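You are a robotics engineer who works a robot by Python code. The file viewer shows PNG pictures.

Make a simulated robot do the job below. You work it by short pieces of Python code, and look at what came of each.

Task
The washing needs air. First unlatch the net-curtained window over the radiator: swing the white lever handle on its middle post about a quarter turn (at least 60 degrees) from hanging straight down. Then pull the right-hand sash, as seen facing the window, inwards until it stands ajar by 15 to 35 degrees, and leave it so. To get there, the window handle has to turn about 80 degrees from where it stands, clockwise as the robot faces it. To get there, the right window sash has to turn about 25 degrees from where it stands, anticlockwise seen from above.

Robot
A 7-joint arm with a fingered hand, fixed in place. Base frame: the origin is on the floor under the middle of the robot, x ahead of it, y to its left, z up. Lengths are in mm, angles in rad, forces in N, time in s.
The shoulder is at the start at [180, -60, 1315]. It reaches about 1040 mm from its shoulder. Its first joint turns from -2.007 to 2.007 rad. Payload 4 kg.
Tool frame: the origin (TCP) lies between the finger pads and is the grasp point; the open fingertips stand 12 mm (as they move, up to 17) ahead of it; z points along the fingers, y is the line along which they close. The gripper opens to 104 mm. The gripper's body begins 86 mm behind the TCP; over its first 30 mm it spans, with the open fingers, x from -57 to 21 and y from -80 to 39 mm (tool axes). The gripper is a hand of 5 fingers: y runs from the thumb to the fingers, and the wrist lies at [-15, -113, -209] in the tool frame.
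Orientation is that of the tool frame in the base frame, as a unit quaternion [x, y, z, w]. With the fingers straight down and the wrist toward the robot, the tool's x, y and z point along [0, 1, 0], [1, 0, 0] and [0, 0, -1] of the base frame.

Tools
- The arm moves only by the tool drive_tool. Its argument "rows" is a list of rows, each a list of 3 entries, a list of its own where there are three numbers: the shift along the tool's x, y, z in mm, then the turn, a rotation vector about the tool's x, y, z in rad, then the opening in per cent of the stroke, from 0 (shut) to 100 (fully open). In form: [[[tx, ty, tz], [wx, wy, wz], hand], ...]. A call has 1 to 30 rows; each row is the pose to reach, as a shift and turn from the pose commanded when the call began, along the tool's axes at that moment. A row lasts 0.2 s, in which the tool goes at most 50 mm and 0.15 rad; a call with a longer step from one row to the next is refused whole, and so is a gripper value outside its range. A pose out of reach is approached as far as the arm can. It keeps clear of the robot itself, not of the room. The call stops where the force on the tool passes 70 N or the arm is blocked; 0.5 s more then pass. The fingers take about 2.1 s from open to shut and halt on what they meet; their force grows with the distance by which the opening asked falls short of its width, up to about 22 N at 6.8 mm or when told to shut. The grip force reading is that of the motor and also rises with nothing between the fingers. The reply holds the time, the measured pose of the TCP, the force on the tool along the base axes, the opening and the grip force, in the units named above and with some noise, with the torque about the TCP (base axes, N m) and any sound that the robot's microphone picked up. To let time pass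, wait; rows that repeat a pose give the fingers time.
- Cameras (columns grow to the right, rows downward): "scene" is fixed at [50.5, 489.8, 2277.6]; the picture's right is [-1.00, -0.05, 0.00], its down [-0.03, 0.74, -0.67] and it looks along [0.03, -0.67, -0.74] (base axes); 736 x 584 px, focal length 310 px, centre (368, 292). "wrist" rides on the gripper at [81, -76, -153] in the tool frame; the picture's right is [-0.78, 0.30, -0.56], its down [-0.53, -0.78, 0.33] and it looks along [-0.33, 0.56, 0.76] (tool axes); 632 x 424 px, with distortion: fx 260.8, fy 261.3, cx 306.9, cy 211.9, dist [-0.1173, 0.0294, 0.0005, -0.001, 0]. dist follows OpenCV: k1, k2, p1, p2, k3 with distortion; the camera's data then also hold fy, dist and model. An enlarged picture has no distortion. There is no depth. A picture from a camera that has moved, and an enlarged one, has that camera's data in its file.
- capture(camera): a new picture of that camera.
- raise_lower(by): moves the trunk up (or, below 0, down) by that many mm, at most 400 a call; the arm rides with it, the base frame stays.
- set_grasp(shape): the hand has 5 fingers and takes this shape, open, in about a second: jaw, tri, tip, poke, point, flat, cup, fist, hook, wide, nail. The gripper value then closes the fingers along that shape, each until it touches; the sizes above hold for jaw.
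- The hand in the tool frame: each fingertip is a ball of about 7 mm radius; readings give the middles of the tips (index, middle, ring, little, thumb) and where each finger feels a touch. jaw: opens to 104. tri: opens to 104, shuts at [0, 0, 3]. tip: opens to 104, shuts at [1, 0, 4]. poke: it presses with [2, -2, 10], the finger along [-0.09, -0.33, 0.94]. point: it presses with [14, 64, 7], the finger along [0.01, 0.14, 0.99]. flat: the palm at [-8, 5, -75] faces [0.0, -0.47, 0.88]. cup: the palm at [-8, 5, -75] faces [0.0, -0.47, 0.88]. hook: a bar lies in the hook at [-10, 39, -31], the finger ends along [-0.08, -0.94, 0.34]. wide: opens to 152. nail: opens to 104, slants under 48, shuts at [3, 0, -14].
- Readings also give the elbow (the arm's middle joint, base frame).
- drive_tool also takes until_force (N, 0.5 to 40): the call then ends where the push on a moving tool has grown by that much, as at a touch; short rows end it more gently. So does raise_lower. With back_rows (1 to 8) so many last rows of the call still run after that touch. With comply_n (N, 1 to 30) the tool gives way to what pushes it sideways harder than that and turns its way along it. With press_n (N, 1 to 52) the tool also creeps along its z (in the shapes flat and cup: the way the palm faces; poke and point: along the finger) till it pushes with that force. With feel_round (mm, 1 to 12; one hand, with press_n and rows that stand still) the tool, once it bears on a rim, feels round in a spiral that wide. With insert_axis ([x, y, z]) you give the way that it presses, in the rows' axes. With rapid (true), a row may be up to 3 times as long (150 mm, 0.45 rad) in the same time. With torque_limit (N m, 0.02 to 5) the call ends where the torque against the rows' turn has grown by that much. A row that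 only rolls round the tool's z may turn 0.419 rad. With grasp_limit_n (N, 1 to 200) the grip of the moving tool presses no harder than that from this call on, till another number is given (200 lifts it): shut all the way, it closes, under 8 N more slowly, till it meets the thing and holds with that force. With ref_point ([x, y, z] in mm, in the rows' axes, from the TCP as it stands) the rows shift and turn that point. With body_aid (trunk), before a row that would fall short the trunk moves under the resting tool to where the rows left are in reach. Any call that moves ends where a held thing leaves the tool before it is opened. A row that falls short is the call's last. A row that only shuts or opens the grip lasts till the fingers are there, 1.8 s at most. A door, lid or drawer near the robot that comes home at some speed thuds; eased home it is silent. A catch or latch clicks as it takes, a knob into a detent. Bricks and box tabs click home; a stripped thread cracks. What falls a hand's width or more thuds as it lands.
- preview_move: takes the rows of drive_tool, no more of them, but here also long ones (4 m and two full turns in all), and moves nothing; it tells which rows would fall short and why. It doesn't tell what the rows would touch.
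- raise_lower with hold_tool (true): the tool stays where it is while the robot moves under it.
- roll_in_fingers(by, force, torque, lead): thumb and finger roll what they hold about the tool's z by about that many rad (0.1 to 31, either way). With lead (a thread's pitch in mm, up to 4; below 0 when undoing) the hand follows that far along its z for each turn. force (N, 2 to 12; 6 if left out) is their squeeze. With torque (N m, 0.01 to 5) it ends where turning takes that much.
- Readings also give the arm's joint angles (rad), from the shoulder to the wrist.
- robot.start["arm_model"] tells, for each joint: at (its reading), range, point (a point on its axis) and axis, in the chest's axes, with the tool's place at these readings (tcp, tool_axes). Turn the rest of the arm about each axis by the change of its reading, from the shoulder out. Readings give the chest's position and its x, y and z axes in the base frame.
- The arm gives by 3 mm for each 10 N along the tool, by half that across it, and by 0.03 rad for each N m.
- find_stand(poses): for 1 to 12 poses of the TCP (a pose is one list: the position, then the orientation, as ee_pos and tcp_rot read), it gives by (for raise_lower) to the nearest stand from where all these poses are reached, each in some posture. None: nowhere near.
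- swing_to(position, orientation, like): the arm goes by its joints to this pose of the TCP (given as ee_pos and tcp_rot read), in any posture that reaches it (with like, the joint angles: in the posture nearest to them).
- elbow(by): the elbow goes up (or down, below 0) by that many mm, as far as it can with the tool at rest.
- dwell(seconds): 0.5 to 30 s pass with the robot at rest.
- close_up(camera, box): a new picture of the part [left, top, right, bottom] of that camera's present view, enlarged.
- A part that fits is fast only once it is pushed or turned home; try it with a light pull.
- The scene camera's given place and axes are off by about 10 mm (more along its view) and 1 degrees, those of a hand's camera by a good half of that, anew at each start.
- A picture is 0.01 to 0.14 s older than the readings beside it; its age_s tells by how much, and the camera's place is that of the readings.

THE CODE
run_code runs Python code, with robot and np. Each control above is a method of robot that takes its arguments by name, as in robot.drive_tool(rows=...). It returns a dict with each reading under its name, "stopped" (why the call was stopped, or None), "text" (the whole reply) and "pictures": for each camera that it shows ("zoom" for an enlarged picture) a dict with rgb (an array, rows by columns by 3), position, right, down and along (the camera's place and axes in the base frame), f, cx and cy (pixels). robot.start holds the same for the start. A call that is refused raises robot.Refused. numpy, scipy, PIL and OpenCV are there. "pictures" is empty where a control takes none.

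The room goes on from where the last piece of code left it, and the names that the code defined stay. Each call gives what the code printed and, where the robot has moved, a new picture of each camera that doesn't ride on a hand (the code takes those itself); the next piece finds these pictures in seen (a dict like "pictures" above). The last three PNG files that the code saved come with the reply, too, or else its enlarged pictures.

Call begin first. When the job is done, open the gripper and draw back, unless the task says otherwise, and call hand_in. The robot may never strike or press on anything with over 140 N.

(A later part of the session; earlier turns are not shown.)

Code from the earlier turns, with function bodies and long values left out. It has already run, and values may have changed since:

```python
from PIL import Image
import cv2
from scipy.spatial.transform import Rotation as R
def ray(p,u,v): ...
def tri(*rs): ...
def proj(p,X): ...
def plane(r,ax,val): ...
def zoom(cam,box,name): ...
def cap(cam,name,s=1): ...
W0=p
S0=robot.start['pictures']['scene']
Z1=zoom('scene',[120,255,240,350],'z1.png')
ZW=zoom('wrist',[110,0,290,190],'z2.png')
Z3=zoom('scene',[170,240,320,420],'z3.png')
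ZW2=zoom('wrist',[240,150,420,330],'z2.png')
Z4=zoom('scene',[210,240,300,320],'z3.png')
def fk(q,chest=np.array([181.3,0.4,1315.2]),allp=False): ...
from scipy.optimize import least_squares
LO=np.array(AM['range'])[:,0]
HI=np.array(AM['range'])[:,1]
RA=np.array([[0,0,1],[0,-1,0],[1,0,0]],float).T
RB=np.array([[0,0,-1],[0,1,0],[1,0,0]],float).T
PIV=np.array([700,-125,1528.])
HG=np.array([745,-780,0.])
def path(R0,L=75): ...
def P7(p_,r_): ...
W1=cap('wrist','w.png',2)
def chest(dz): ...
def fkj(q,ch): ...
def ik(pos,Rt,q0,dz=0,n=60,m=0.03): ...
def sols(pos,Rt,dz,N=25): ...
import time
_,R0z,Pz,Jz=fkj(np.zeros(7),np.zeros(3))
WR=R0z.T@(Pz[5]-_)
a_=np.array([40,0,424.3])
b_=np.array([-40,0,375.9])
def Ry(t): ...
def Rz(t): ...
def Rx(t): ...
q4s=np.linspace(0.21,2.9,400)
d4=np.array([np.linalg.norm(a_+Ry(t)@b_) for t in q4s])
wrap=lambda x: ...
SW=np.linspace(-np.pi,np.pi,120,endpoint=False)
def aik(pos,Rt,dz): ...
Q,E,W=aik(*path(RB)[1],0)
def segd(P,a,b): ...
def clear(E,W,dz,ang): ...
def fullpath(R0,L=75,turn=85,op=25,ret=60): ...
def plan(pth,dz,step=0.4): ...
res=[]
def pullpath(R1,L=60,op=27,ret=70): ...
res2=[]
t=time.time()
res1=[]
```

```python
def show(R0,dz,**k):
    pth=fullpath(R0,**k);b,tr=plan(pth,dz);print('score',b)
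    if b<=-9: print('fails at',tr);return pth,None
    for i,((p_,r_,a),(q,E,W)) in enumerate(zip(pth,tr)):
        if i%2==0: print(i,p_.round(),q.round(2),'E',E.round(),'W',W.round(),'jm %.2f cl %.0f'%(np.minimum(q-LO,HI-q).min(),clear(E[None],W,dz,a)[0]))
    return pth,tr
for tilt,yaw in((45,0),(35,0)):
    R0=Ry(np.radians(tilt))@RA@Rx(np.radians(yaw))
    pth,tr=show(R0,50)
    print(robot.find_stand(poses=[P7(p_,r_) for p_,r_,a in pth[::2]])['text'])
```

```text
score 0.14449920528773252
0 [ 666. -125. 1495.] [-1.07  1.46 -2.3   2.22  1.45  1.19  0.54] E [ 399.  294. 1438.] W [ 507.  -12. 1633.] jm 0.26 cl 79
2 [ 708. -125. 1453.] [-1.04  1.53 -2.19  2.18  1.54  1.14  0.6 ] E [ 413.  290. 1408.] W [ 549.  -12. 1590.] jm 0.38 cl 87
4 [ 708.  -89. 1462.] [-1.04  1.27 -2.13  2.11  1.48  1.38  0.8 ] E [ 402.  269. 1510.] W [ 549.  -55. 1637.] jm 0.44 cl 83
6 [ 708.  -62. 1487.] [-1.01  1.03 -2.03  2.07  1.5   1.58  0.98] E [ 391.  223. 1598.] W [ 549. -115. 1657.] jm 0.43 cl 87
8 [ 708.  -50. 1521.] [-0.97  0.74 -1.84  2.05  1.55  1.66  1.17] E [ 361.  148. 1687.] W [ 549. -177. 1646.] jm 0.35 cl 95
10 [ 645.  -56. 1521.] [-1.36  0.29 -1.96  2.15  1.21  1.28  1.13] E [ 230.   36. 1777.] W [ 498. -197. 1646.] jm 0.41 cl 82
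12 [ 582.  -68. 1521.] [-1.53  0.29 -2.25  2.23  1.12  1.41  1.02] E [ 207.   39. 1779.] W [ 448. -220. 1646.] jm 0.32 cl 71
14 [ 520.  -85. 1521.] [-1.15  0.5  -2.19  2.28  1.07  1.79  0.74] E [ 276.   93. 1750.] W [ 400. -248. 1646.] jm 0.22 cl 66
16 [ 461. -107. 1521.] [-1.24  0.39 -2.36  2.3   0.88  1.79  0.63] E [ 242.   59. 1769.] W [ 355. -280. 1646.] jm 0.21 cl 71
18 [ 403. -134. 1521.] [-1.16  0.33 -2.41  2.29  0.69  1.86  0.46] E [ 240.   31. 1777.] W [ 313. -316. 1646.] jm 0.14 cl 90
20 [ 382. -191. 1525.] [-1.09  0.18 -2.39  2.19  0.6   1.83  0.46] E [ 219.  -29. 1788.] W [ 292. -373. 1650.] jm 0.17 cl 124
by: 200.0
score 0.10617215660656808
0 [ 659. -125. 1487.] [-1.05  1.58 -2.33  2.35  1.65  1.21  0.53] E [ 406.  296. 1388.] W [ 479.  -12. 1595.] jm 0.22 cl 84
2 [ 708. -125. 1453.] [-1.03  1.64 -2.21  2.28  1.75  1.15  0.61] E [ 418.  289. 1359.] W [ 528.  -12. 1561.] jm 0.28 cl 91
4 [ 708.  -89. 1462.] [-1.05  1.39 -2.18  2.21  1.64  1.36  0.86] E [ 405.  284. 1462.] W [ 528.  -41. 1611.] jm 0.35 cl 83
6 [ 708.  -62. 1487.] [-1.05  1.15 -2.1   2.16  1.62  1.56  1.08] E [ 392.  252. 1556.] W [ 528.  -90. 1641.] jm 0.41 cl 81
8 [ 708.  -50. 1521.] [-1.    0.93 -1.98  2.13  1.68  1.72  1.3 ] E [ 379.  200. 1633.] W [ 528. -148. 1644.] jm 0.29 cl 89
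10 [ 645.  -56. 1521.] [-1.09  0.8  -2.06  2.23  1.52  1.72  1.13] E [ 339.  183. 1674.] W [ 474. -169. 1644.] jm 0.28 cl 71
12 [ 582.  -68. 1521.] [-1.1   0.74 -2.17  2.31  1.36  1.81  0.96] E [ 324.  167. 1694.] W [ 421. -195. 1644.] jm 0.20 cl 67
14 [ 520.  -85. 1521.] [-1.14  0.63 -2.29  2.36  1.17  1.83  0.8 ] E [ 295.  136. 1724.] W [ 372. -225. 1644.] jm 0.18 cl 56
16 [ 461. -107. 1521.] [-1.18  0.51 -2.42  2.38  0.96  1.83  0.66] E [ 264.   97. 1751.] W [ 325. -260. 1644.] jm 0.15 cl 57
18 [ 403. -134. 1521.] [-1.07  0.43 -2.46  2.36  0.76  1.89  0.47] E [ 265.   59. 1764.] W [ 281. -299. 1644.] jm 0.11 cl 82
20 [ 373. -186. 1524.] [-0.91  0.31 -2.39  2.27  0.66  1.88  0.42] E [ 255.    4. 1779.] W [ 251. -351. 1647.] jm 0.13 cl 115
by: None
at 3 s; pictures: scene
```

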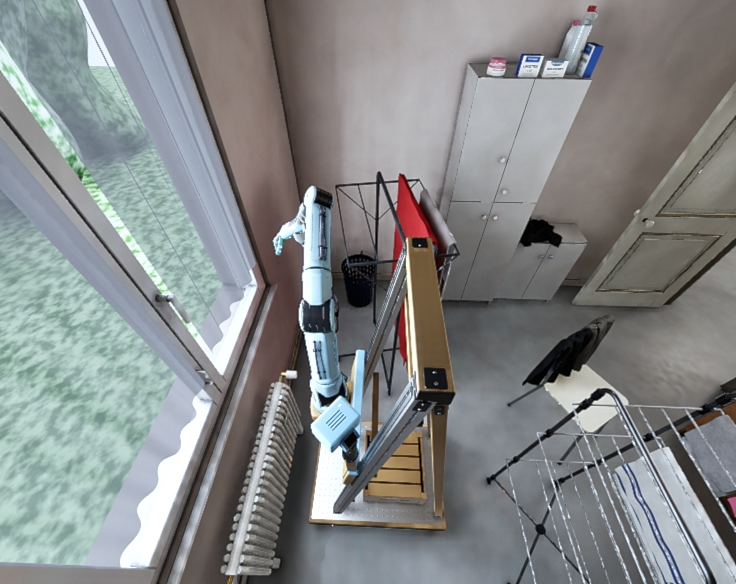

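```python
def st(r):
    global cur
    cur=r
    print('t',r['time'],'stop',r['stopped'],'pos',r['ee_pos'],'F',r['ft_force'],'M',r['moment'],'w',r['width'],'ff',r['finger_force'],'q',r['joint angles'],'E',r['elbow'],'ch',r['chest position'])
r=robot.raise_lower(by=250);st(r)
RG=Ry(np.radians(45))@RA
def simj(q0,q1,dz,n=9):
    for s in np.linspace(0,1,n):
        q=np.array(q0)*(1-s)+np.array(q1)*s;p_,R_,P,J=fkj(q,chest(dz))
        print('%.2f'%s,'tcp',p_.round(),'cam',(p_+R_@[81,-76,-153]).round(),'W',P[5].round(),'E',P[3].round(),'cl %.0f'%clear(P[3][None],P[5],dz,0)[0])
def near(p_,r_,dz,ql):
    Q,E,W=aik(p_,r_,dz);k=np.linalg.norm(Q-ql,axis=1).argmin();return Q[k]
pa=np.array([470,-200,1600.]);Ra=Rx(np.radians(70))@RG
qa=near(pa,Ra,50,[-1.1,0.3,-2.2,2.2,0.8,1.6,0.6]);print(qa)
simj(r['joint angles'],qa,50)
pb=np.array([590,-125,1570.])
qb=near(pb,RG,50,[-1.07,1.3,-2.3,2.2,1.3,1.2,0.5]);print(qb)
simj(qa,qb,50)
```

```text
t 6.5 stop None pos [353.3, -398.9, 1767.6] F [-0.3, 0.0, -0.4] M [-0.04, -0.02, 0.02] w 103.9 ff 0.0 q [0.789, -0.017, -0.576, 1.161, 0.639, 1.792, -1.155] E [174.2, -94.4, 1786.4] ch [171.5, 0.1, 1361.8]
[-1.076  0.507 -2.495  2.09   0.938  1.789  0.768]
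0.00 tcp [ 353. -398. 1772.] cam [ 277. -317. 1925.] W [ 239. -413. 1982.] E [ 175.  -93. 1790.] cl 119
0.12 tcp [ 380. -398. 1719.] cam [ 325. -354. 1894.] W [ 271. -454. 1924.] E [ 197. -109. 1788.] cl 122
0.25 tcp [ 408. -386. 1673.] cam [ 376. -381. 1860.] W [ 304. -473. 1870.] E [ 225. -113. 1785.] cl 126
0.38 tcp [ 434. -365. 1638.] cam [ 422. -396. 1824.] W [ 332. -472. 1825.] E [ 254. -105. 1781.] cl 131
0.50 tcp [ 455. -337. 1613.] cam [ 456. -400. 1791.] W [ 352. -455. 1793.] E [ 280.  -84. 1777.] cl 135
0.62 tcp [ 471. -305. 1597.] cam [ 474. -394. 1764.] W [ 360. -424. 1772.] E [ 299.  -51. 1772.] cl 138
0.75 tcp [ 479. -271. 1591.] cam [ 473. -379. 1746.] W [ 357. -383. 1762.] E [ 307.   -9. 1766.] cl 138
0.88 tcp [ 479. -236. 1592.] cam [ 454. -356. 1736.] W [ 340. -337. 1758.] E [ 300.   39. 1760.] cl 113
1.00 tcp [ 470. -200. 1600.] cam [ 419. -330. 1728.] W [ 311. -290. 1753.] E [ 277.   86. 1752.] cl 71
[-1.152  1.314 -2.501  2.214  1.231  1.228  0.47 ]
0.00 tcp [ 470. -200. 1600.] cam [ 419. -330. 1728.] W [ 311. -290. 1753.] E [ 277.   86. 1752.] cl 71
0.12 tcp [ 489. -190. 1595.] cam [ 437. -298. 1740.] W [ 330. -255. 1760.] E [ 293.  121. 1732.] cl 62
0.25 tcp [ 507. -181. 1589.] cam [ 454. -265. 1750.] W [ 347. -218. 1763.] E [ 308.  154. 1708.] cl 59
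0.38 tcp [ 523. -172. 1585.] cam [ 471. -231. 1756.] W [ 364. -182. 1762.] E [ 321.  185. 1681.] cl 60
0.50 tcp [ 539. -163. 1580.] cam [ 487. -195. 1759.] W [ 380. -146. 1757.] E [ 332.  213. 1651.] cl 59
0.62 tcp [ 553. -154. 1577.] cam [ 502. -159. 1758.] W [ 395. -111. 1750.] E [ 341.  239. 1618.] cl 59
0.75 tcp [ 566. -145. 1574.] cam [ 515. -122. 1754.] W [ 408.  -77. 1739.] E [ 348.  262. 1582.] cl 60
0.88 tcp [ 579. -136. 1572.] cam [ 528.  -86. 1747.] W [ 420.  -44. 1724.] E [ 354.  282. 1544.] cl 59
1.00 tcp [ 590. -125. 1570.] cam [ 539.  -49. 1735.] W [ 431.  -12. 1707.] E [ 357.  298. 1504.] cl 58
at 6 s; pictures: scene
```

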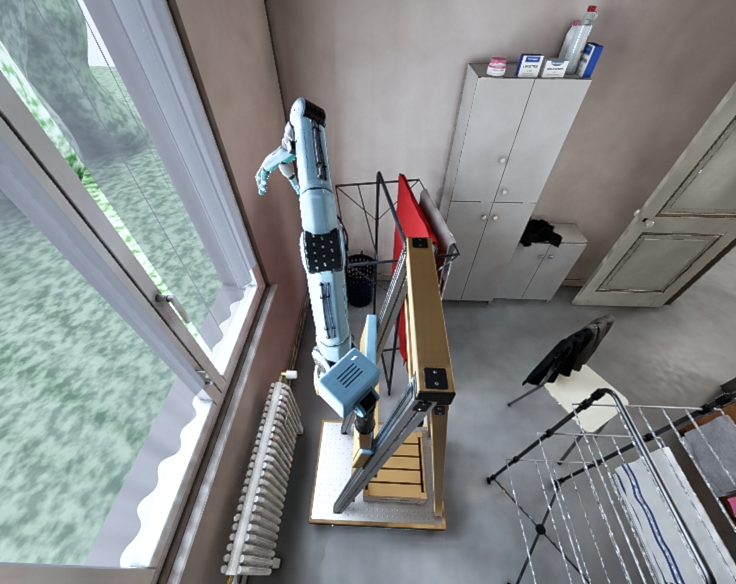

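```python
def swing(p_,r_,ql):
    r=robot.swing_to(position=[float(x) for x in p_],orientation=[float(x) for x in R.from_matrix(r_).as_quat()],like=[float(x) for x in ql]);st(r);return r
pa=np.array([520,-200,1590.]);Ra=Rx(np.radians(70))@RG
qa=near(pa,Ra,50,[-1.1,0.3,-2.2,2.2,0.8,1.6,0.6]);print(qa)
r=swing(pa,Ra,qa)
W2=cap('wrist','w.png',2);print(proj(W2,PIV),proj(W2,PIV-[0,0,110]))
```

```text
[-1.131  0.457 -2.378  2.061  0.988  1.653  0.871]
t 12.2 stop None pos [520.8, -200.0, 1590.5] F [-0.7, -0.7, -0.2] M [-0.03, 0.0, 0.0] w 103.9 ff 0.1 q [-1.087, 0.48, -2.36, 2.058, 1.002, 1.684, 0.853] E [276.9, 77.2, 1754.0] ch [171.4, -0.4, 1363.9]
[195.658 243.934] [240.256 202.251]
at 12 s; pictures: scene, w.png
```

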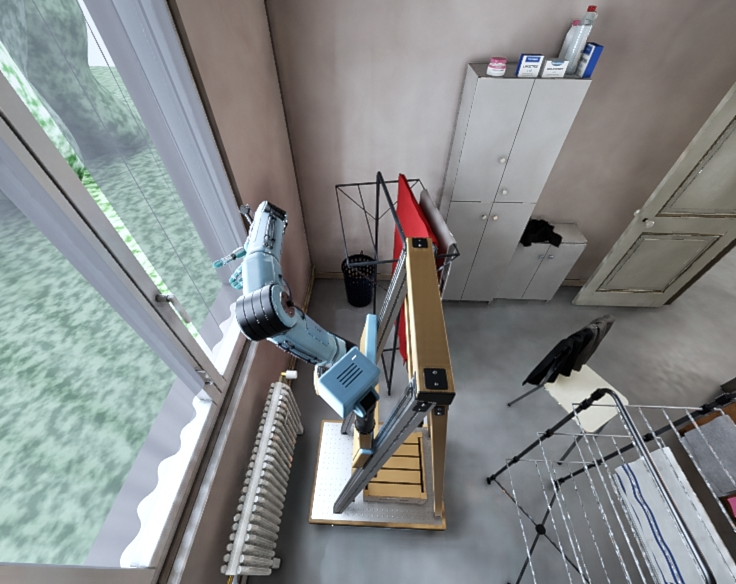

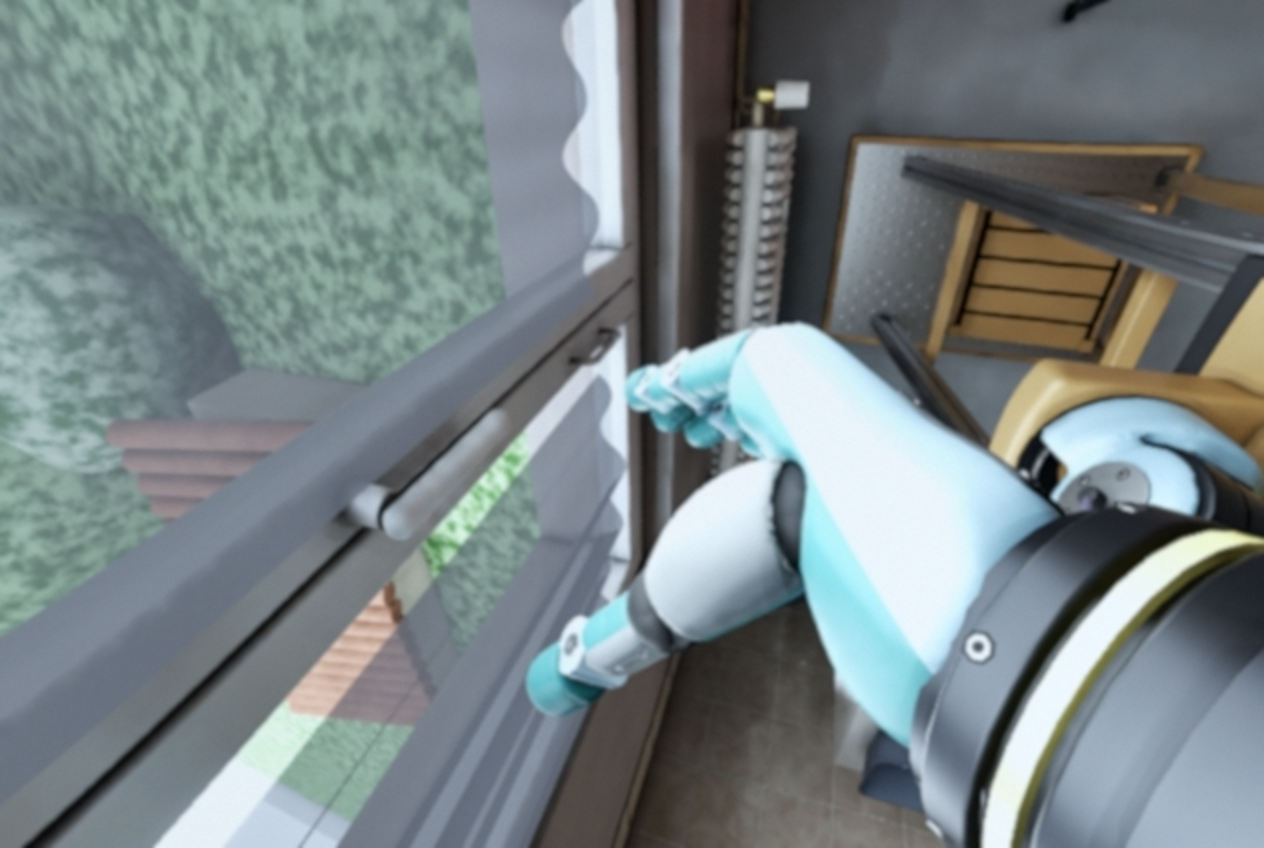

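```python
ZA=zoom('wrist',[150,180,300,280],'z1.png')
pb=np.array([600,-125,1565.])
qb=near(pb,RG,50,[-1.07,1.3,-2.3,2.2,1.3,1.2,0.5]);print(qb)
r=swing(pb,RG,qb)
W3=cap('wrist','w.png',2);a=proj(W3,PIV);b=proj(W3,PIV-[0,0,110]);print(a,b)
c=(a+b)/2
ZB=zoom('wrist',[int(c[0]-90),int(c[1]-60),int(c[0]+90),int(c[1]+60)],'z2.png')
```

```text
[-1.143  1.323 -2.477  2.207  1.25   1.221  0.482]
t 15.2 stop None pos [599.1, -124.5, 1565.5] F [-0.1, 0.5, 0.5] M [-0.01, -0.01, -0.04] w 103.9 ff 0.2 q [-1.438, 1.077, -2.351, 2.206, 0.983, 0.855, 0.693] E [250.9, 290.1, 1591.5] ch [172.4, 0.2, 1363.6]
[216.586 258.749] [253.571 299.224]
at 15 s; pictures: scene, z1.png, w.png, z2.png
```

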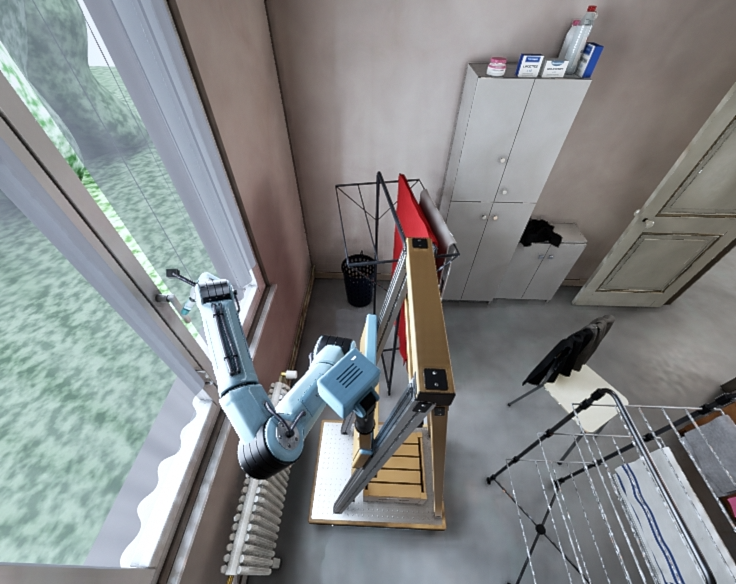

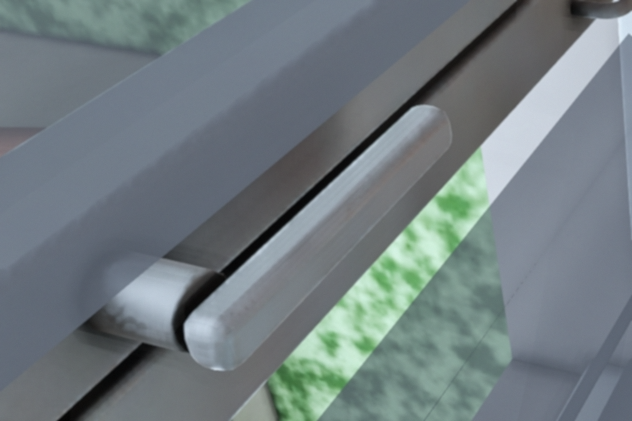

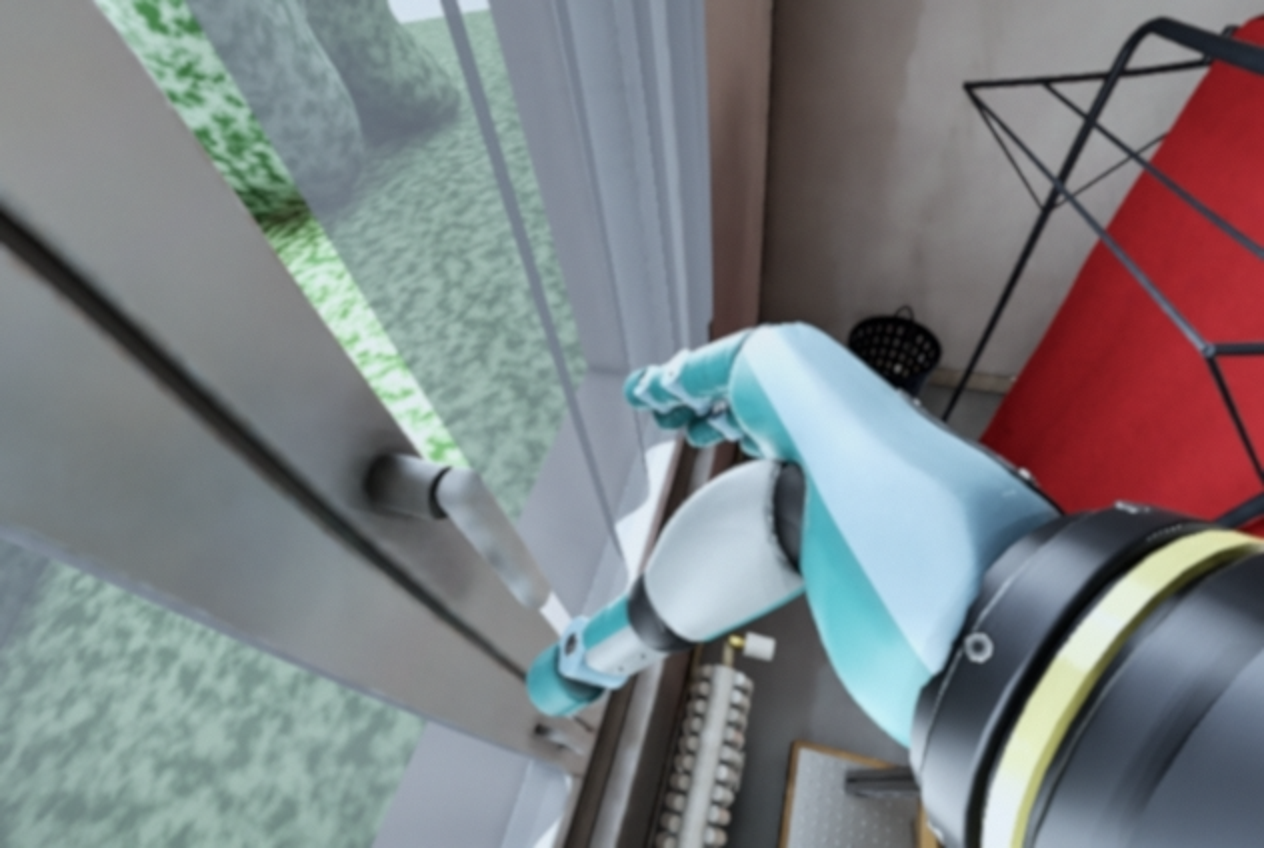

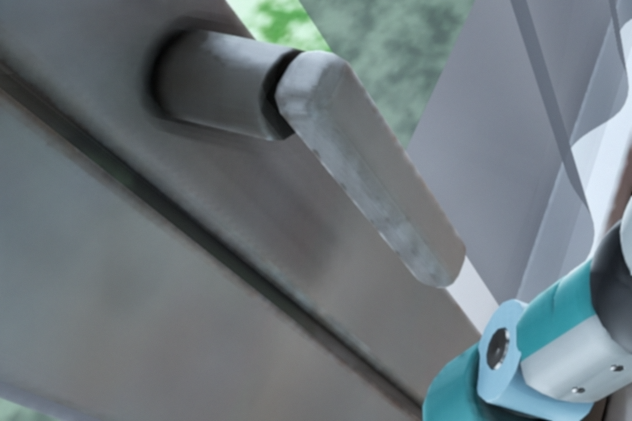

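```python
print('top',tri(ray(ZA,216,340),ray(ZB,314,84)),tri(ray(ZA,216,340),ray(ZB,314,84),ray(ZW,291,82)))
print('bot',tri(ray(ZA,424,133),ray(ZB,436,257)),tri(ray(ZA,424,133),ray(ZB,436,257),ray(ZW,272,192)))
def vline(*obs):
    # vertical line seen as pixels in several pictures -> x,y
    A=[];b=[]
    for p_,uvs in obs:
        for uv in uvs:
            o,d=ray(p_,*uv);n=np.array([d[1],-d[0]]);n/=np.linalg.norm(n);A.append(n);b.append(n@o[:2])
    A=np.array(A);b=np.array(b);x=np.linalg.lstsq(A,b,rcond=None)[0];return x,(A@x-b).round(1)
print('gap',vline((ZA,[(70,412),(510,8)]),(ZB,[(10,85),(405,405)]),(ZW,[(298,10),(245,300)])))
print('curtain edge',vline((ZA,[(163,258),(10,380)]),(ZB,[(299,1),(325,45)]),(ZW,[(355,2),(275,310)])))
print('lever R/L sil',vline((ZA,[(300,297),(400,198)]),(ZB,[(370,95),(440,205)])))
print('lever sil2',vline((ZA,[(240,262),(360,158)]),(ZB,[(320,163),(390,247)])))
def hw(p_,uv,X):
    o,d=ray(p_,*uv);return np.linalg.norm(np.cross(X-o,d))
# fingertip check of camera calibration
tp=np.array(cur['ee_pos']);Rt=R.from_quat(cur['tcp_rot']).as_matrix()
for f in cur['fingertips']:print(f,proj(W3,tp+Rt@f))
ZT=zoom('wrist',[240,170,390,370],'z1.png')
im=ZT['rgb'].copy()
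for f in cur['fingertips']:
    X=tp+Rt@f;c=proj(ZT,X);rad=7*ZT['f']/((X-ZT['position'])@ZT['along']);cv2.circle(im,tuple(int(x) for x in c),int(rad),(255,0,0),1)
Image.fromarray(im).resize((im.shape[1]*2,im.shape[0]*2)).save('z1.png')
```

```text
top (array([ 671.252, -128.569, 1558.525]), [1.5, 1.5]) (array([ 672.462, -131.08 , 1556.656]), [3.8, 2.0, 4.3])
bot (array([ 672.506, -126.92 , 1442.15 ]), [1.8, 1.8]) (array([ 674.173, -129.907, 1439.222]), [5.0, 2.1, 6.0])
gap (array([ 723.848, -100.056]), array([ 2.8,  5.4, -0.3,  4.1, -6.1, -4.6]))
curtain edge (array([ 689.704, -153.486]), array([ 5.3,  3.5,  1.2,  2.1, -5.1, -5. ]))
lever R/L sil (array([ 656.575, -128.688]), array([-0.8,  0.8, -0.4,  0.4]))
lever sil2 (array([ 688.346, -124.768]), array([-1.2,  1.2, -0.3,  0.3]))
[6.1, 58.1, 2.3] [324.091 197.837]
[-11.2, 59.2, 3.4] [338.843 208.539]
[-27.9, 59.6, 0.0] [355.479 217.2  ]
[-43.0, 57.3, -18.4] [382.843 221.904]
[-0.1, -59.1, 2.5] [280.787 348.664]
at 15 s; pictures: z1.png
```

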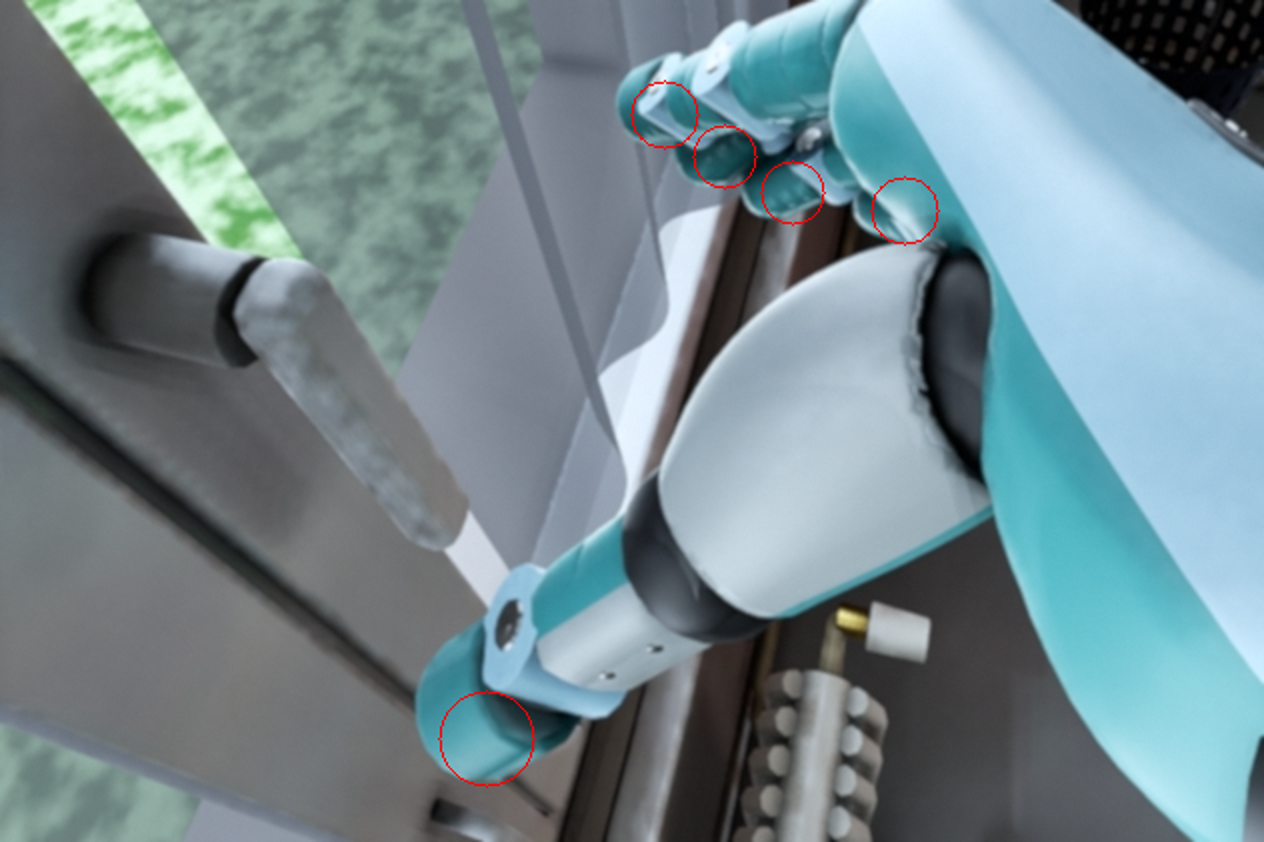

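```python
def pose():
    return np.array(cur['ee_pos'],float),R.from_quat(cur['tcp_rot']).as_matrix()
def rows_for(poses,hand):
    p0,R0_=pose();rows=[]
    for i,(p_,r_) in enumerate(poses):
        h=hand[i] if hasattr(hand,'__len__') else hand
        rows.append([[float(x) for x in R0_.T@(p_-p0)],[float(x) for x in R.from_matrix(R0_.T@r_).as_rotvec()],float(h)])
    return rows
def line(p1,R1,step=20,astep=0.08):
    p0,R0_=pose();w=R.from_matrix(R0_.T@R1).as_rotvec();p1=np.array(p1,float)
    n=int(max(1,np.ceil(np.linalg.norm(p1-p0)/step),np.ceil(np.linalg.norm(w)/astep)))
    return [(p0+(p1-p0)*k/n,R0_@R.from_rotvec(w*k/n).as_matrix()) for k in range(1,n+1)]
def go(p1,R1,hand,step=20,astep=0.08,**k):
    r=robot.drive_tool(rows=rows_for(line(p1,R1,step,astep),hand),**k);st(r);return r
TOP=np.array([672,-128,1558.]);BOT=np.array([672,-128,1442.])
def look(name,m=60):
    Wp=robot.capture(camera='wrist')['pictures']['wrist'];a=proj(Wp,TOP);b=proj(Wp,BOT);c=(a+b)/2
    hw_=max(abs(a[0]-b[0])/2+m*0.8,(abs(a[1]-b[1])/2+m*0.5)*1.5,60)
    box=[int(max(0,c[0]-hw_)),int(max(0,c[1]-hw_/1.5)),int(min(632,c[0]+hw_)),int(min(424,c[1]+hw_/1.5))]
    Z=zoom('wrist',box,name);Image.fromarray(Z['rgb']).resize((Z['rgb'].shape[1]*2,Z['rgb'].shape[0]*2),Image.BICUBIC).save(name)
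    Z['tool']=pose();print(name,'pred x2',2*proj(Z,TOP),2*proj(Z,BOT));return Z
go([600,-215,1490],RG,100)
ZC=look('z1.png')
go([600,-125,1470],RG,100)
ZD=look('z2.png')
```

```text
t 16.8 stop None pos [600.5, -216.6, 1487.1] F [-0.6, -0.2, 0.2] M [-0.02, 0.01, -0.01] w 103.9 ff 0.0 q [-1.384, 0.82, -2.169, 2.367, 1.22, 0.494, 0.346] E [258.0, 219.4, 1667.3] ch [172.4, -0.2, 1363.6]
z1.png pred x2 [291.756 331.48 ] [1000.634  499.056]
t 18.4 stop None pos [599.8, -126.7, 1471.8] F [-0.2, -0.1, 0.7] M [0.02, 0.02, -0.02] w 103.9 ff 0.0 q [-1.503, 1.082, -2.18, 2.402, 1.145, 0.627, 0.618] E [228.7, 299.3, 1584.8] ch [172.4, 0.1, 1363.6]
z2.png pred x2 [484.665 174.773] [855.764 668.84 ]
at 18 s; pictures: scene, z1.png, z2.png
```

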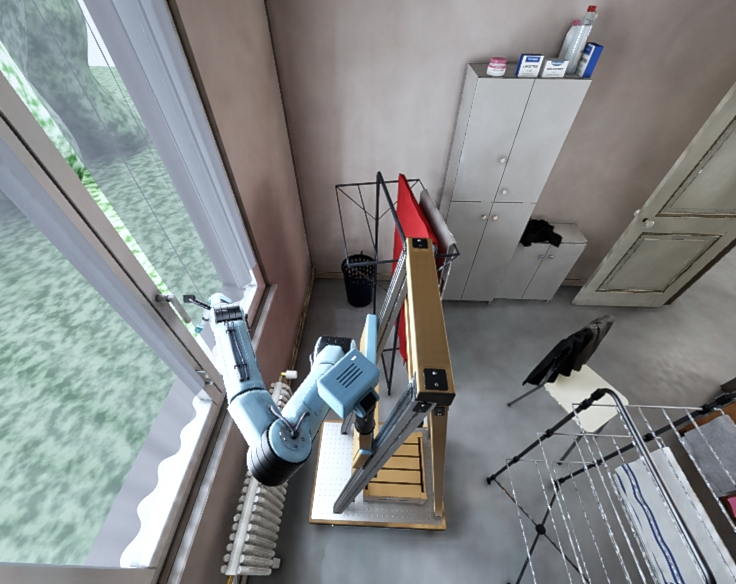

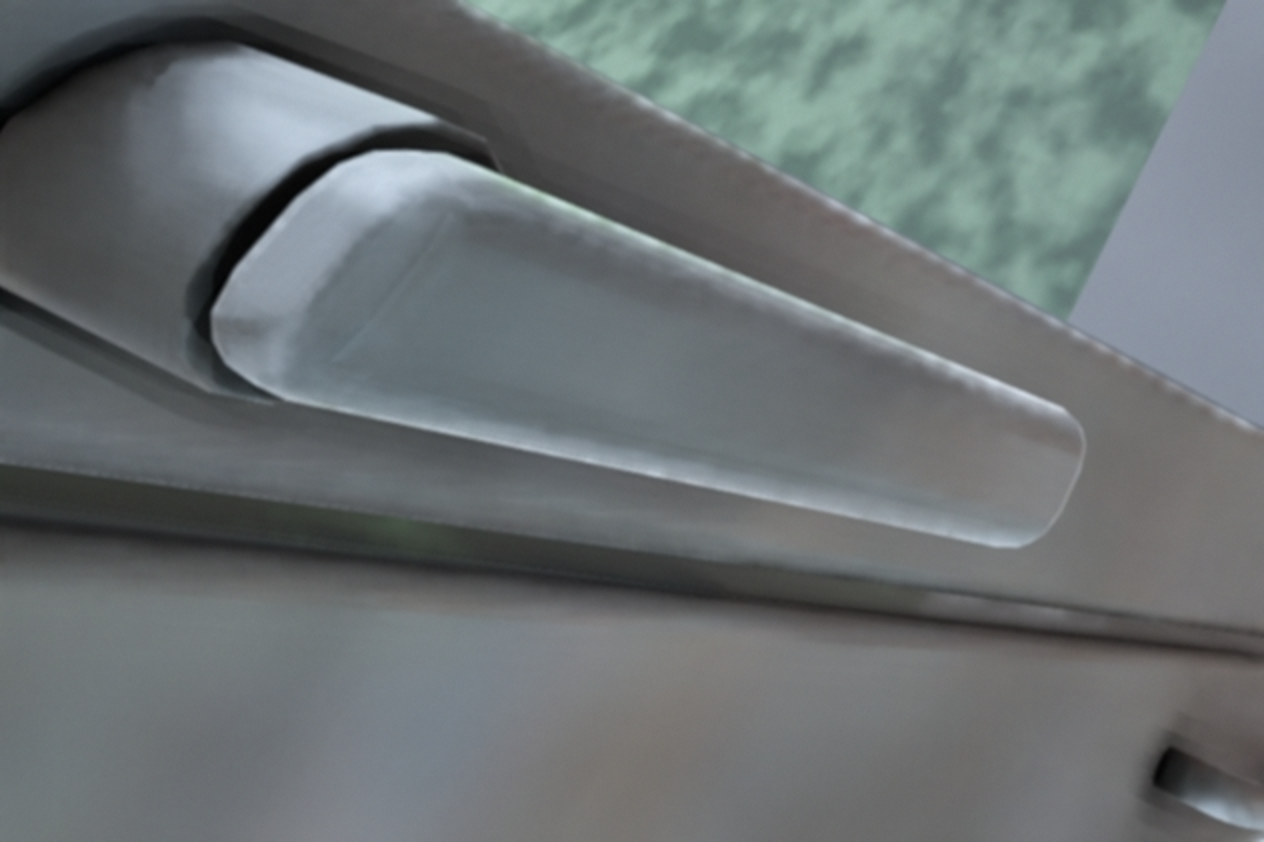

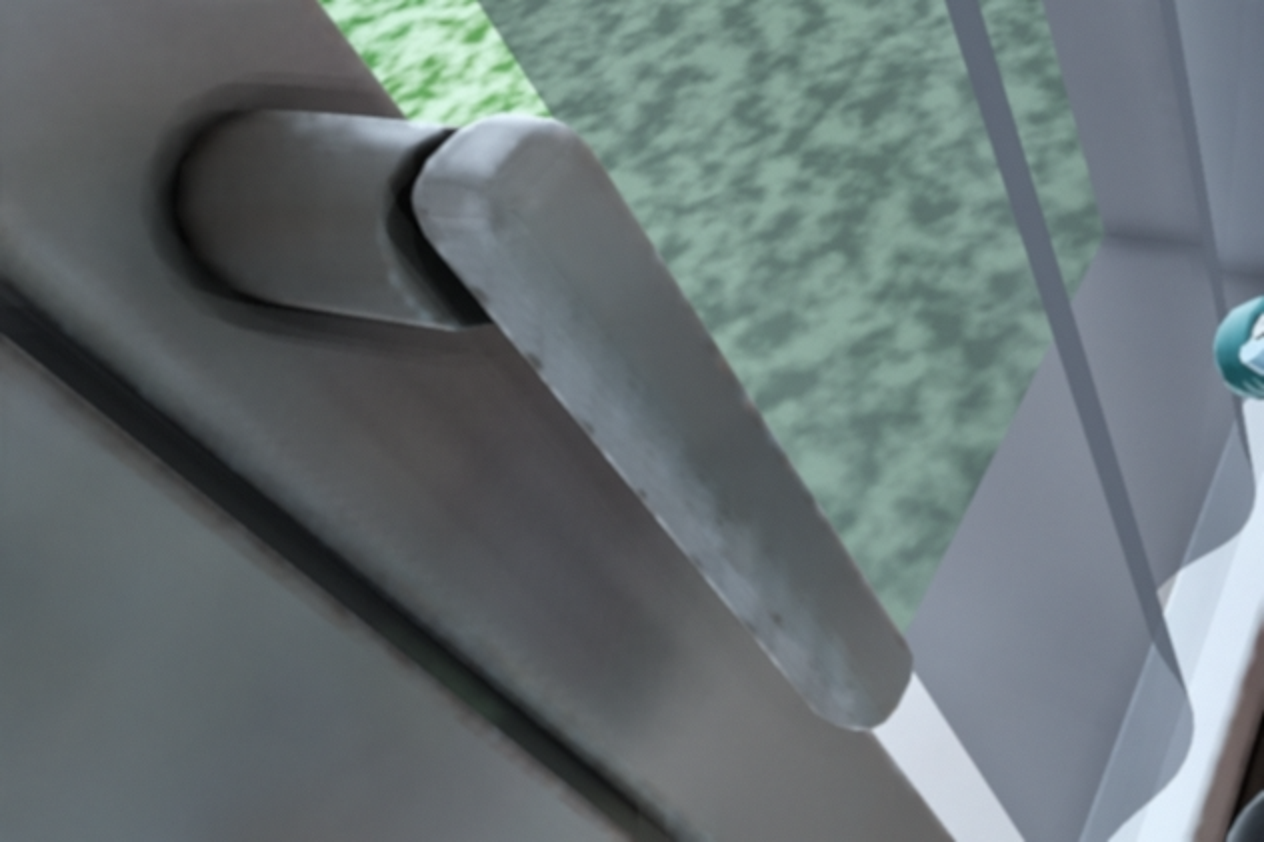

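```python
lev={'C':(ZC,[(x/2,y/2) for x,y in[(211,320),(240,262),(330,170),(390,149),(450,155),(600,213),(800,297),(1000,381),(1065,408),(1086,445),(1065,505),(1020,547),(800,506),(500,444),(290,401),(232,370)]]),
'D':(ZD,[(x/2,y/2) for x,y in[(411,198),(435,150),(505,114),(560,121),(600,163),(700,322),(800,480),(905,645),(913,675),(888,720),(860,731),(815,712),(700,572),(600,450),(490,317),(425,238)]]),
'B':(ZB,[(276,95),(290,63),(318,51),(347,62),(400,145),(463,243),(464,262),(445,287),(420,280),(360,210),(295,131)]),
'A':(ZA,[(184,330),(198,360),(220,371),(243,362),(330,270),(445,152),(451,128),(430,105),(412,108),(300,210),(205,297)]),
'W':(ZW,[(290,68),(306,83),(296,145),(282,200),(271,205),(258,192),(268,130),(279,75)])}
neck_sil={'C':[(x/2,y/2) for x,y in[(260,50),(430,116),(20,297),(190,384)]],'D':[(x/2,y/2) for x,y in[(290,110),(420,121),(280,304),(430,327)]],'B':[(210,32),(280,45),(185,120),(260,137)],'A':[(170,259),(205,267),(120,338),(165,348)]}
neck_base={'C':[(x/2,y/2) for x,y in[(10,122),(80,72),(170,43)]],'D':[(x/2,y/2) for x,y in[(177,200),(200,138),(205,270)]],'B':[(154,80),(170,42)]}
gap={'C':[(x/2,y/2) for x,y in[(10,493),(600,560),(1200,637)]],'D':[(x/2,y/2) for x,y in[(10,310),(300,540),(640,815)]],'B':[(10,85),(405,405)],'A':[(70,412),(510,8)],'W':[(298,10),(245,300)]}
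CR=np.array([[-0.78,0.30,-0.56],[-0.53,-0.78,0.33],[-0.33,0.56,0.76]])
def cray(p_,uv,c):
    o,d=ray(p_,*uv);B=np.array([p_['right'],p_['down'],p_['along']]).T
    return o+B@c[:3],B@R.from_rotvec(c[3:]).as_matrix()@B.T@d
def sdfmin(o,d,cen,half,rr):
    t0=(cen-o)@d;ts=t0+np.linspace(-70,70,281);P=o+ts[:,None]*d
    q=np.abs(P-cen)-(half-rr);s=np.linalg.norm(np.maximum(q,0),axis=1)+np.minimum(q.max(1),0)-rr
    return s.min()
def resid(x):
    cx,cy,zt,zb,hx,hy,rr,zp,rn,xf,yg=x[:11];c=x[11:17];out=[]
    for k,(p_,uvs) in lev.items():
        w=0.4 if k=='W' else 1
        for uv in uvs:
            o,d=cray(p_,uv,c);out.append(w*sdfmin(o,d,np.array([cx,cy,(zt+zb)/2]),np.array([hx,hy,(zt-zb)/2]),rr)/0.7)
        for uv in neck_sil.get(k,[]):
            o,d=cray(p_,uv,c);n=np.cross(d,[1,0,0]);n/=np.linalg.norm(n);out.append((abs((o-[cx,cy,zp])@n)-rn)/0.7)
        for uv in neck_base.get(k,[]):
            X=plane(cray(p_,uv,c),0,xf);out.append((np.hypot(X[1]-cy,X[2]-zp)-rn)/1)
        for uv in gap.get(k,[]):
            o,d=cray(p_,uv,c);n=np.array([d[1],-d[0]]);n/=np.linalg.norm(n);out.append(w*(n@(o[:2]-[xf+2,yg]))/2)
    for f,uv in ((cur['fingertips'][0],(652/2,103/2)),(cur['fingertips'][1],(712/2,150/2)),(cur['fingertips'][2],(780/2,185/2))):
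        o,d=cray(ZT,uv,c);out+=list(np.cross(tp+Rt@f-o,d)/2)
    return np.r_[out,c[:3]/4,c[3:]/0.008]
x0=np.r_[672,-128,1562,1438,7,10,4,1552,12,720,-100,np.zeros(6)]
s=least_squares(resid,x0,x_scale=np.r_[np.ones(14),[0.003]*3],diff_step=None)
print(s.x,np.sqrt(np.mean(s.fun**2)));print(np.sqrt(np.diag(np.linalg.inv(s.jac.T@s.jac))))
FIT=s.x
```

```text
[ 675.001 -125.925 1565.237 1429.048    9.158   10.124    7.742 1550.038   12.878  721.06   -96.116   -0.513    2.573  -10.619    0.01     0.001
   -0.004] 0.5273014308877836
[0.87  0.508 0.647 0.775 0.492 0.257 0.991 0.432 0.175 1.02  0.829 1.072 0.776 0.676 0.002 0.002 0.003]
at 18 s; pictures: none, as the robot has not moved
```

```python
CC=FIT[11:17]
wr=lambda p_,u,v:cray(p_,(u,v),CC)
# sill edge direction
for nm,rs in dict(W1=[wr(W1,5,76),wr(W1,300,272)],W0=[wr(W0,2,101),wr(W0,296,281)],S=[ray(S0,276,288),ray(S0,160,582)]).items():
    a,b=[plane(r_,2,900) for r_ in rs];print(nm,a,b,np.degrees(np.arctan2(a[0]-b[0],a[1]-b[1])))
print('glass corner',tri(wr(ZW2,237,208),wr(W1,326,226)))
for nm,r_ in dict(ZW2c=wr(ZW2,243,272),ZW2rail=wr(ZW2,228,236),W1c=wr(W1,329,260),W1rail=wr(W1,322,241),gapb=wr(ZW,231,378),gapb1=wr(W1,156,139)).items(): print(nm,plane(r_,0,721))
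# scene camera: rotation-only correction from lever
for X,uv in(([675,-126,1557],(313,257)),([675,-126,1437],(417,402)),([721,-126,1550],(232,265))): print(proj(Z1,X),uv)
print(plane(ray(Z3,292,497),0,721),plane(ray(Z4,443,337),0,721))
im=cv2.resize(W1['rgb'],None,fx=3,fy=3,interpolation=cv2.INTER_CUBIC)[300:1000,300:1200];Image.fromarray(im).save('z1.png')
```

```text
W1 [647.451 288.519 900.   ] [ 613.382 -713.657  900.   ] 1.9470262801187328
W0 [667.415 383.643 900.   ] [ 657.721 -810.1    900.   ] 0.4652451173411934
S [ 669.959 -766.43   900.   ] [724.304 542.724 900.   ] -177.62296582383271
glass corner (array([ 777.738, -705.46 ,  989.839]), [0.2, 0.2])
ZW2c [ 721.    -812.409  887.217]
ZW2rail [ 721.    -710.021  986.579]
W1c [ 721.    -819.056  894.603]
W1rail [ 721.    -714.177  980.363]
gapb [721.    -98.478 947.468]
gapb1 [721.    -94.168 935.925]
[353.049 242.017] (313, 257)
[451.343 385.899] (417, 402)
[271.4   247.967] (232, 265)
[721.    -64.754 971.432] [ 721.    -744.749  936.686]
at 18 s; pictures: z1.png
```

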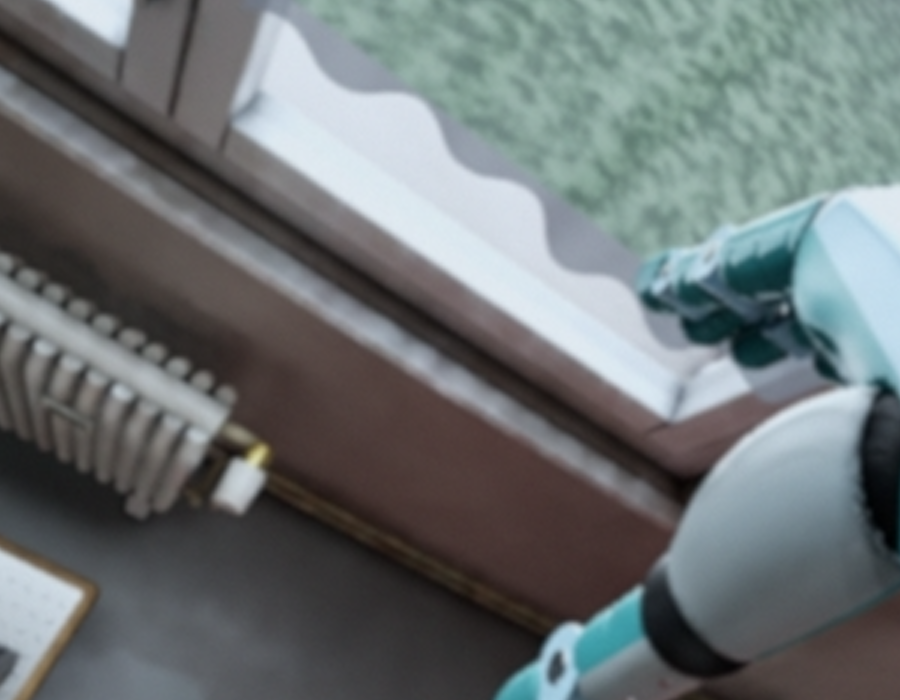

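```python
PIV=np.array([675,-126,1550.]);HG=np.array([721,-768,0.])
def vline2(*obs):
    A=[];b=[]
    for p_,uvs in obs:
        for uv in uvs:
            o,d=wr(p_,*uv);n=np.array([d[1],-d[0]]);n/=np.linalg.norm(n);A.append(n);b.append(n@o[:2])
    A=np.array(A);b=np.array(b);x=np.linalg.lstsq(A,b,rcond=None)[0];return x,(A@x-b).round(1)
print('curtain edge',vline2((ZA,[(163,258),(10,380)]),(ZB,[(299,1),(325,45)]),(ZW,[(355,2),(275,310)]),(ZD,[(240,0),(276,59)])))
def fullpath(R0,L=80,turn=85,op=25,ret=60,dx=4):
    g=PIV+[dx,0,-L];out=[(g-R0[:,2]*s,R0,0) for s in(60,30,0)]
    for a in np.linspace(0,turn,7)[1:]:
        M=Rx(np.radians(a));out.append((PIV+M@(g-PIV),M@R0,0))
    g1,R1,_=out[-1]
    for a in np.linspace(0,op,11)[1:]:
        M=Rz(np.radians(a));out.append((HG+M@(g1-HG),M@R1,a))
    g2,R2,_=out[-1]
    out+=[(g2-R2[:,2]*s,R2,op) for s in(ret/2,ret)]
    return out
for tilt,yaw in((35,0),(45,0),(45,-12),(45,12),(55,0)):
    R0=Ry(np.radians(tilt))@RA@Rx(np.radians(yaw))
    pth=fullpath(R0);b,tr=plan(pth,50)
    print(tilt,yaw,'score',b)
    try: print(robot.preview_move(rows=rows_for([(p_,r_) for p_,r_,a in pth],50))['text'])
    except Exception as e: print(e)
```

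```text
curtain edge (array([ 691.484, -149.387]), array([ 1.2, -0.2,  0. ,  0.8, -0. , -1.1, -0.5,  0. ]))
35 0 score 0.012108237437215546
every row is in reach
fingertips at the last pose, as now bent (base frame): [[357.0, -186.0, 1488.0], [343.0, -177.0, 1486.0], [326.0, -172.0, 1485.0], [304.0, -180.0, 1487.0], [347.0, -175.0, 1605.0]]
45 0 score 0.04854470921351109
every row is in reach
fingertips at the last pose, as now bent (base frame): [[367.0, -189.0, 1489.0], [351.0, -182.0, 1487.0], [334.0, -180.0, 1486.0], [313.0, -193.0, 1488.0], [356.0, -179.0, 1605.0]]
45 -12 score 0.04323600530451982
every row is in reach
fingertips at the last pose, as now bent (base frame): [[362.0, -198.0, 1503.0], [347.0, -192.0, 1500.0], [329.0, -190.0, 1500.0], [309.0, -201.0, 1506.0], [360.0, -166.0, 1615.0]]
45 12 score 0.02998305326616786
every row is in reach
fingertips at the last pose, as now bent (base frame): [[371.0, -177.0, 1478.0], [356.0, -171.0, 1476.0], [339.0, -168.0, 1474.0], [318.0, -181.0, 1472.0], [353.0, -191.0, 1593.0]]
55 0 score 0.08384302752517164
every row is in reach
fingertips at the last pose, as now bent (base frame): [[376.0, -191.0, 1489.0], [360.0, -187.0, 1488.0], [342.0, -188.0, 1487.0], [324.0, -204.0, 1489.0], [366.0, -182.0, 1606.0]]
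at 18 s; pictures: scene
```

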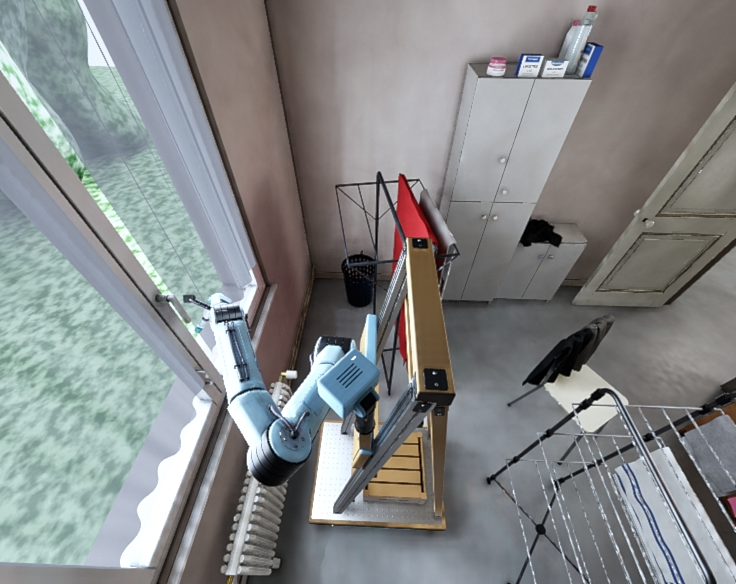

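```python
TOP=np.array([675,-126,1557.]);BOT=np.array([675,-126,1437.])
G=PIV+[4,0,-80]
p0,_=pose()
r=robot.drive_tool(rows=[[[0,0,0],[0,0,0],50]]*2);st(r)
r=go(G-RG[:,2]*45,RG,50,step=12,until_force=6)
print(r['fingertips'])
Wp=cap('wrist','w.png',2)
ZS=zoom('scene',[130,255,250,350],'z1.png')
```

```text
t 20.2 stop None pos [598.7, -126.5, 1472.1] F [-0.2, -0.6, -0.2] M [-0.03, -0.02, 0.01] w 51.6 ff 0.0 q [-1.504, 1.08, -2.18, 2.403, 1.147, 0.627, 0.616] E [230.1, 301.0, 1583.5] ch [172.3, 0.2, 1363.6]
t 23.7 stop None pos [648.4, -121.0, 1499.8] F [-0.8, -0.4, 0.9] M [-0.04, 0.01, 0.0] w 51.7 ff 0.0 q [-1.401, 1.073, -2.129, 2.243, 1.1, 0.695, 0.721] E [265.0, 288.5, 1585.8] ch [172.4, 0.2, 1363.6]
[[5.6, 32.7, 3.5], [-10.7, 33.0, 2.5], [-26.4, 34.2, 0.1], [-42.6, 34.4, -12.1], [-0.4, -34.1, 2.9]]
at 24 s; pictures: scene, w.png, z1.png
```

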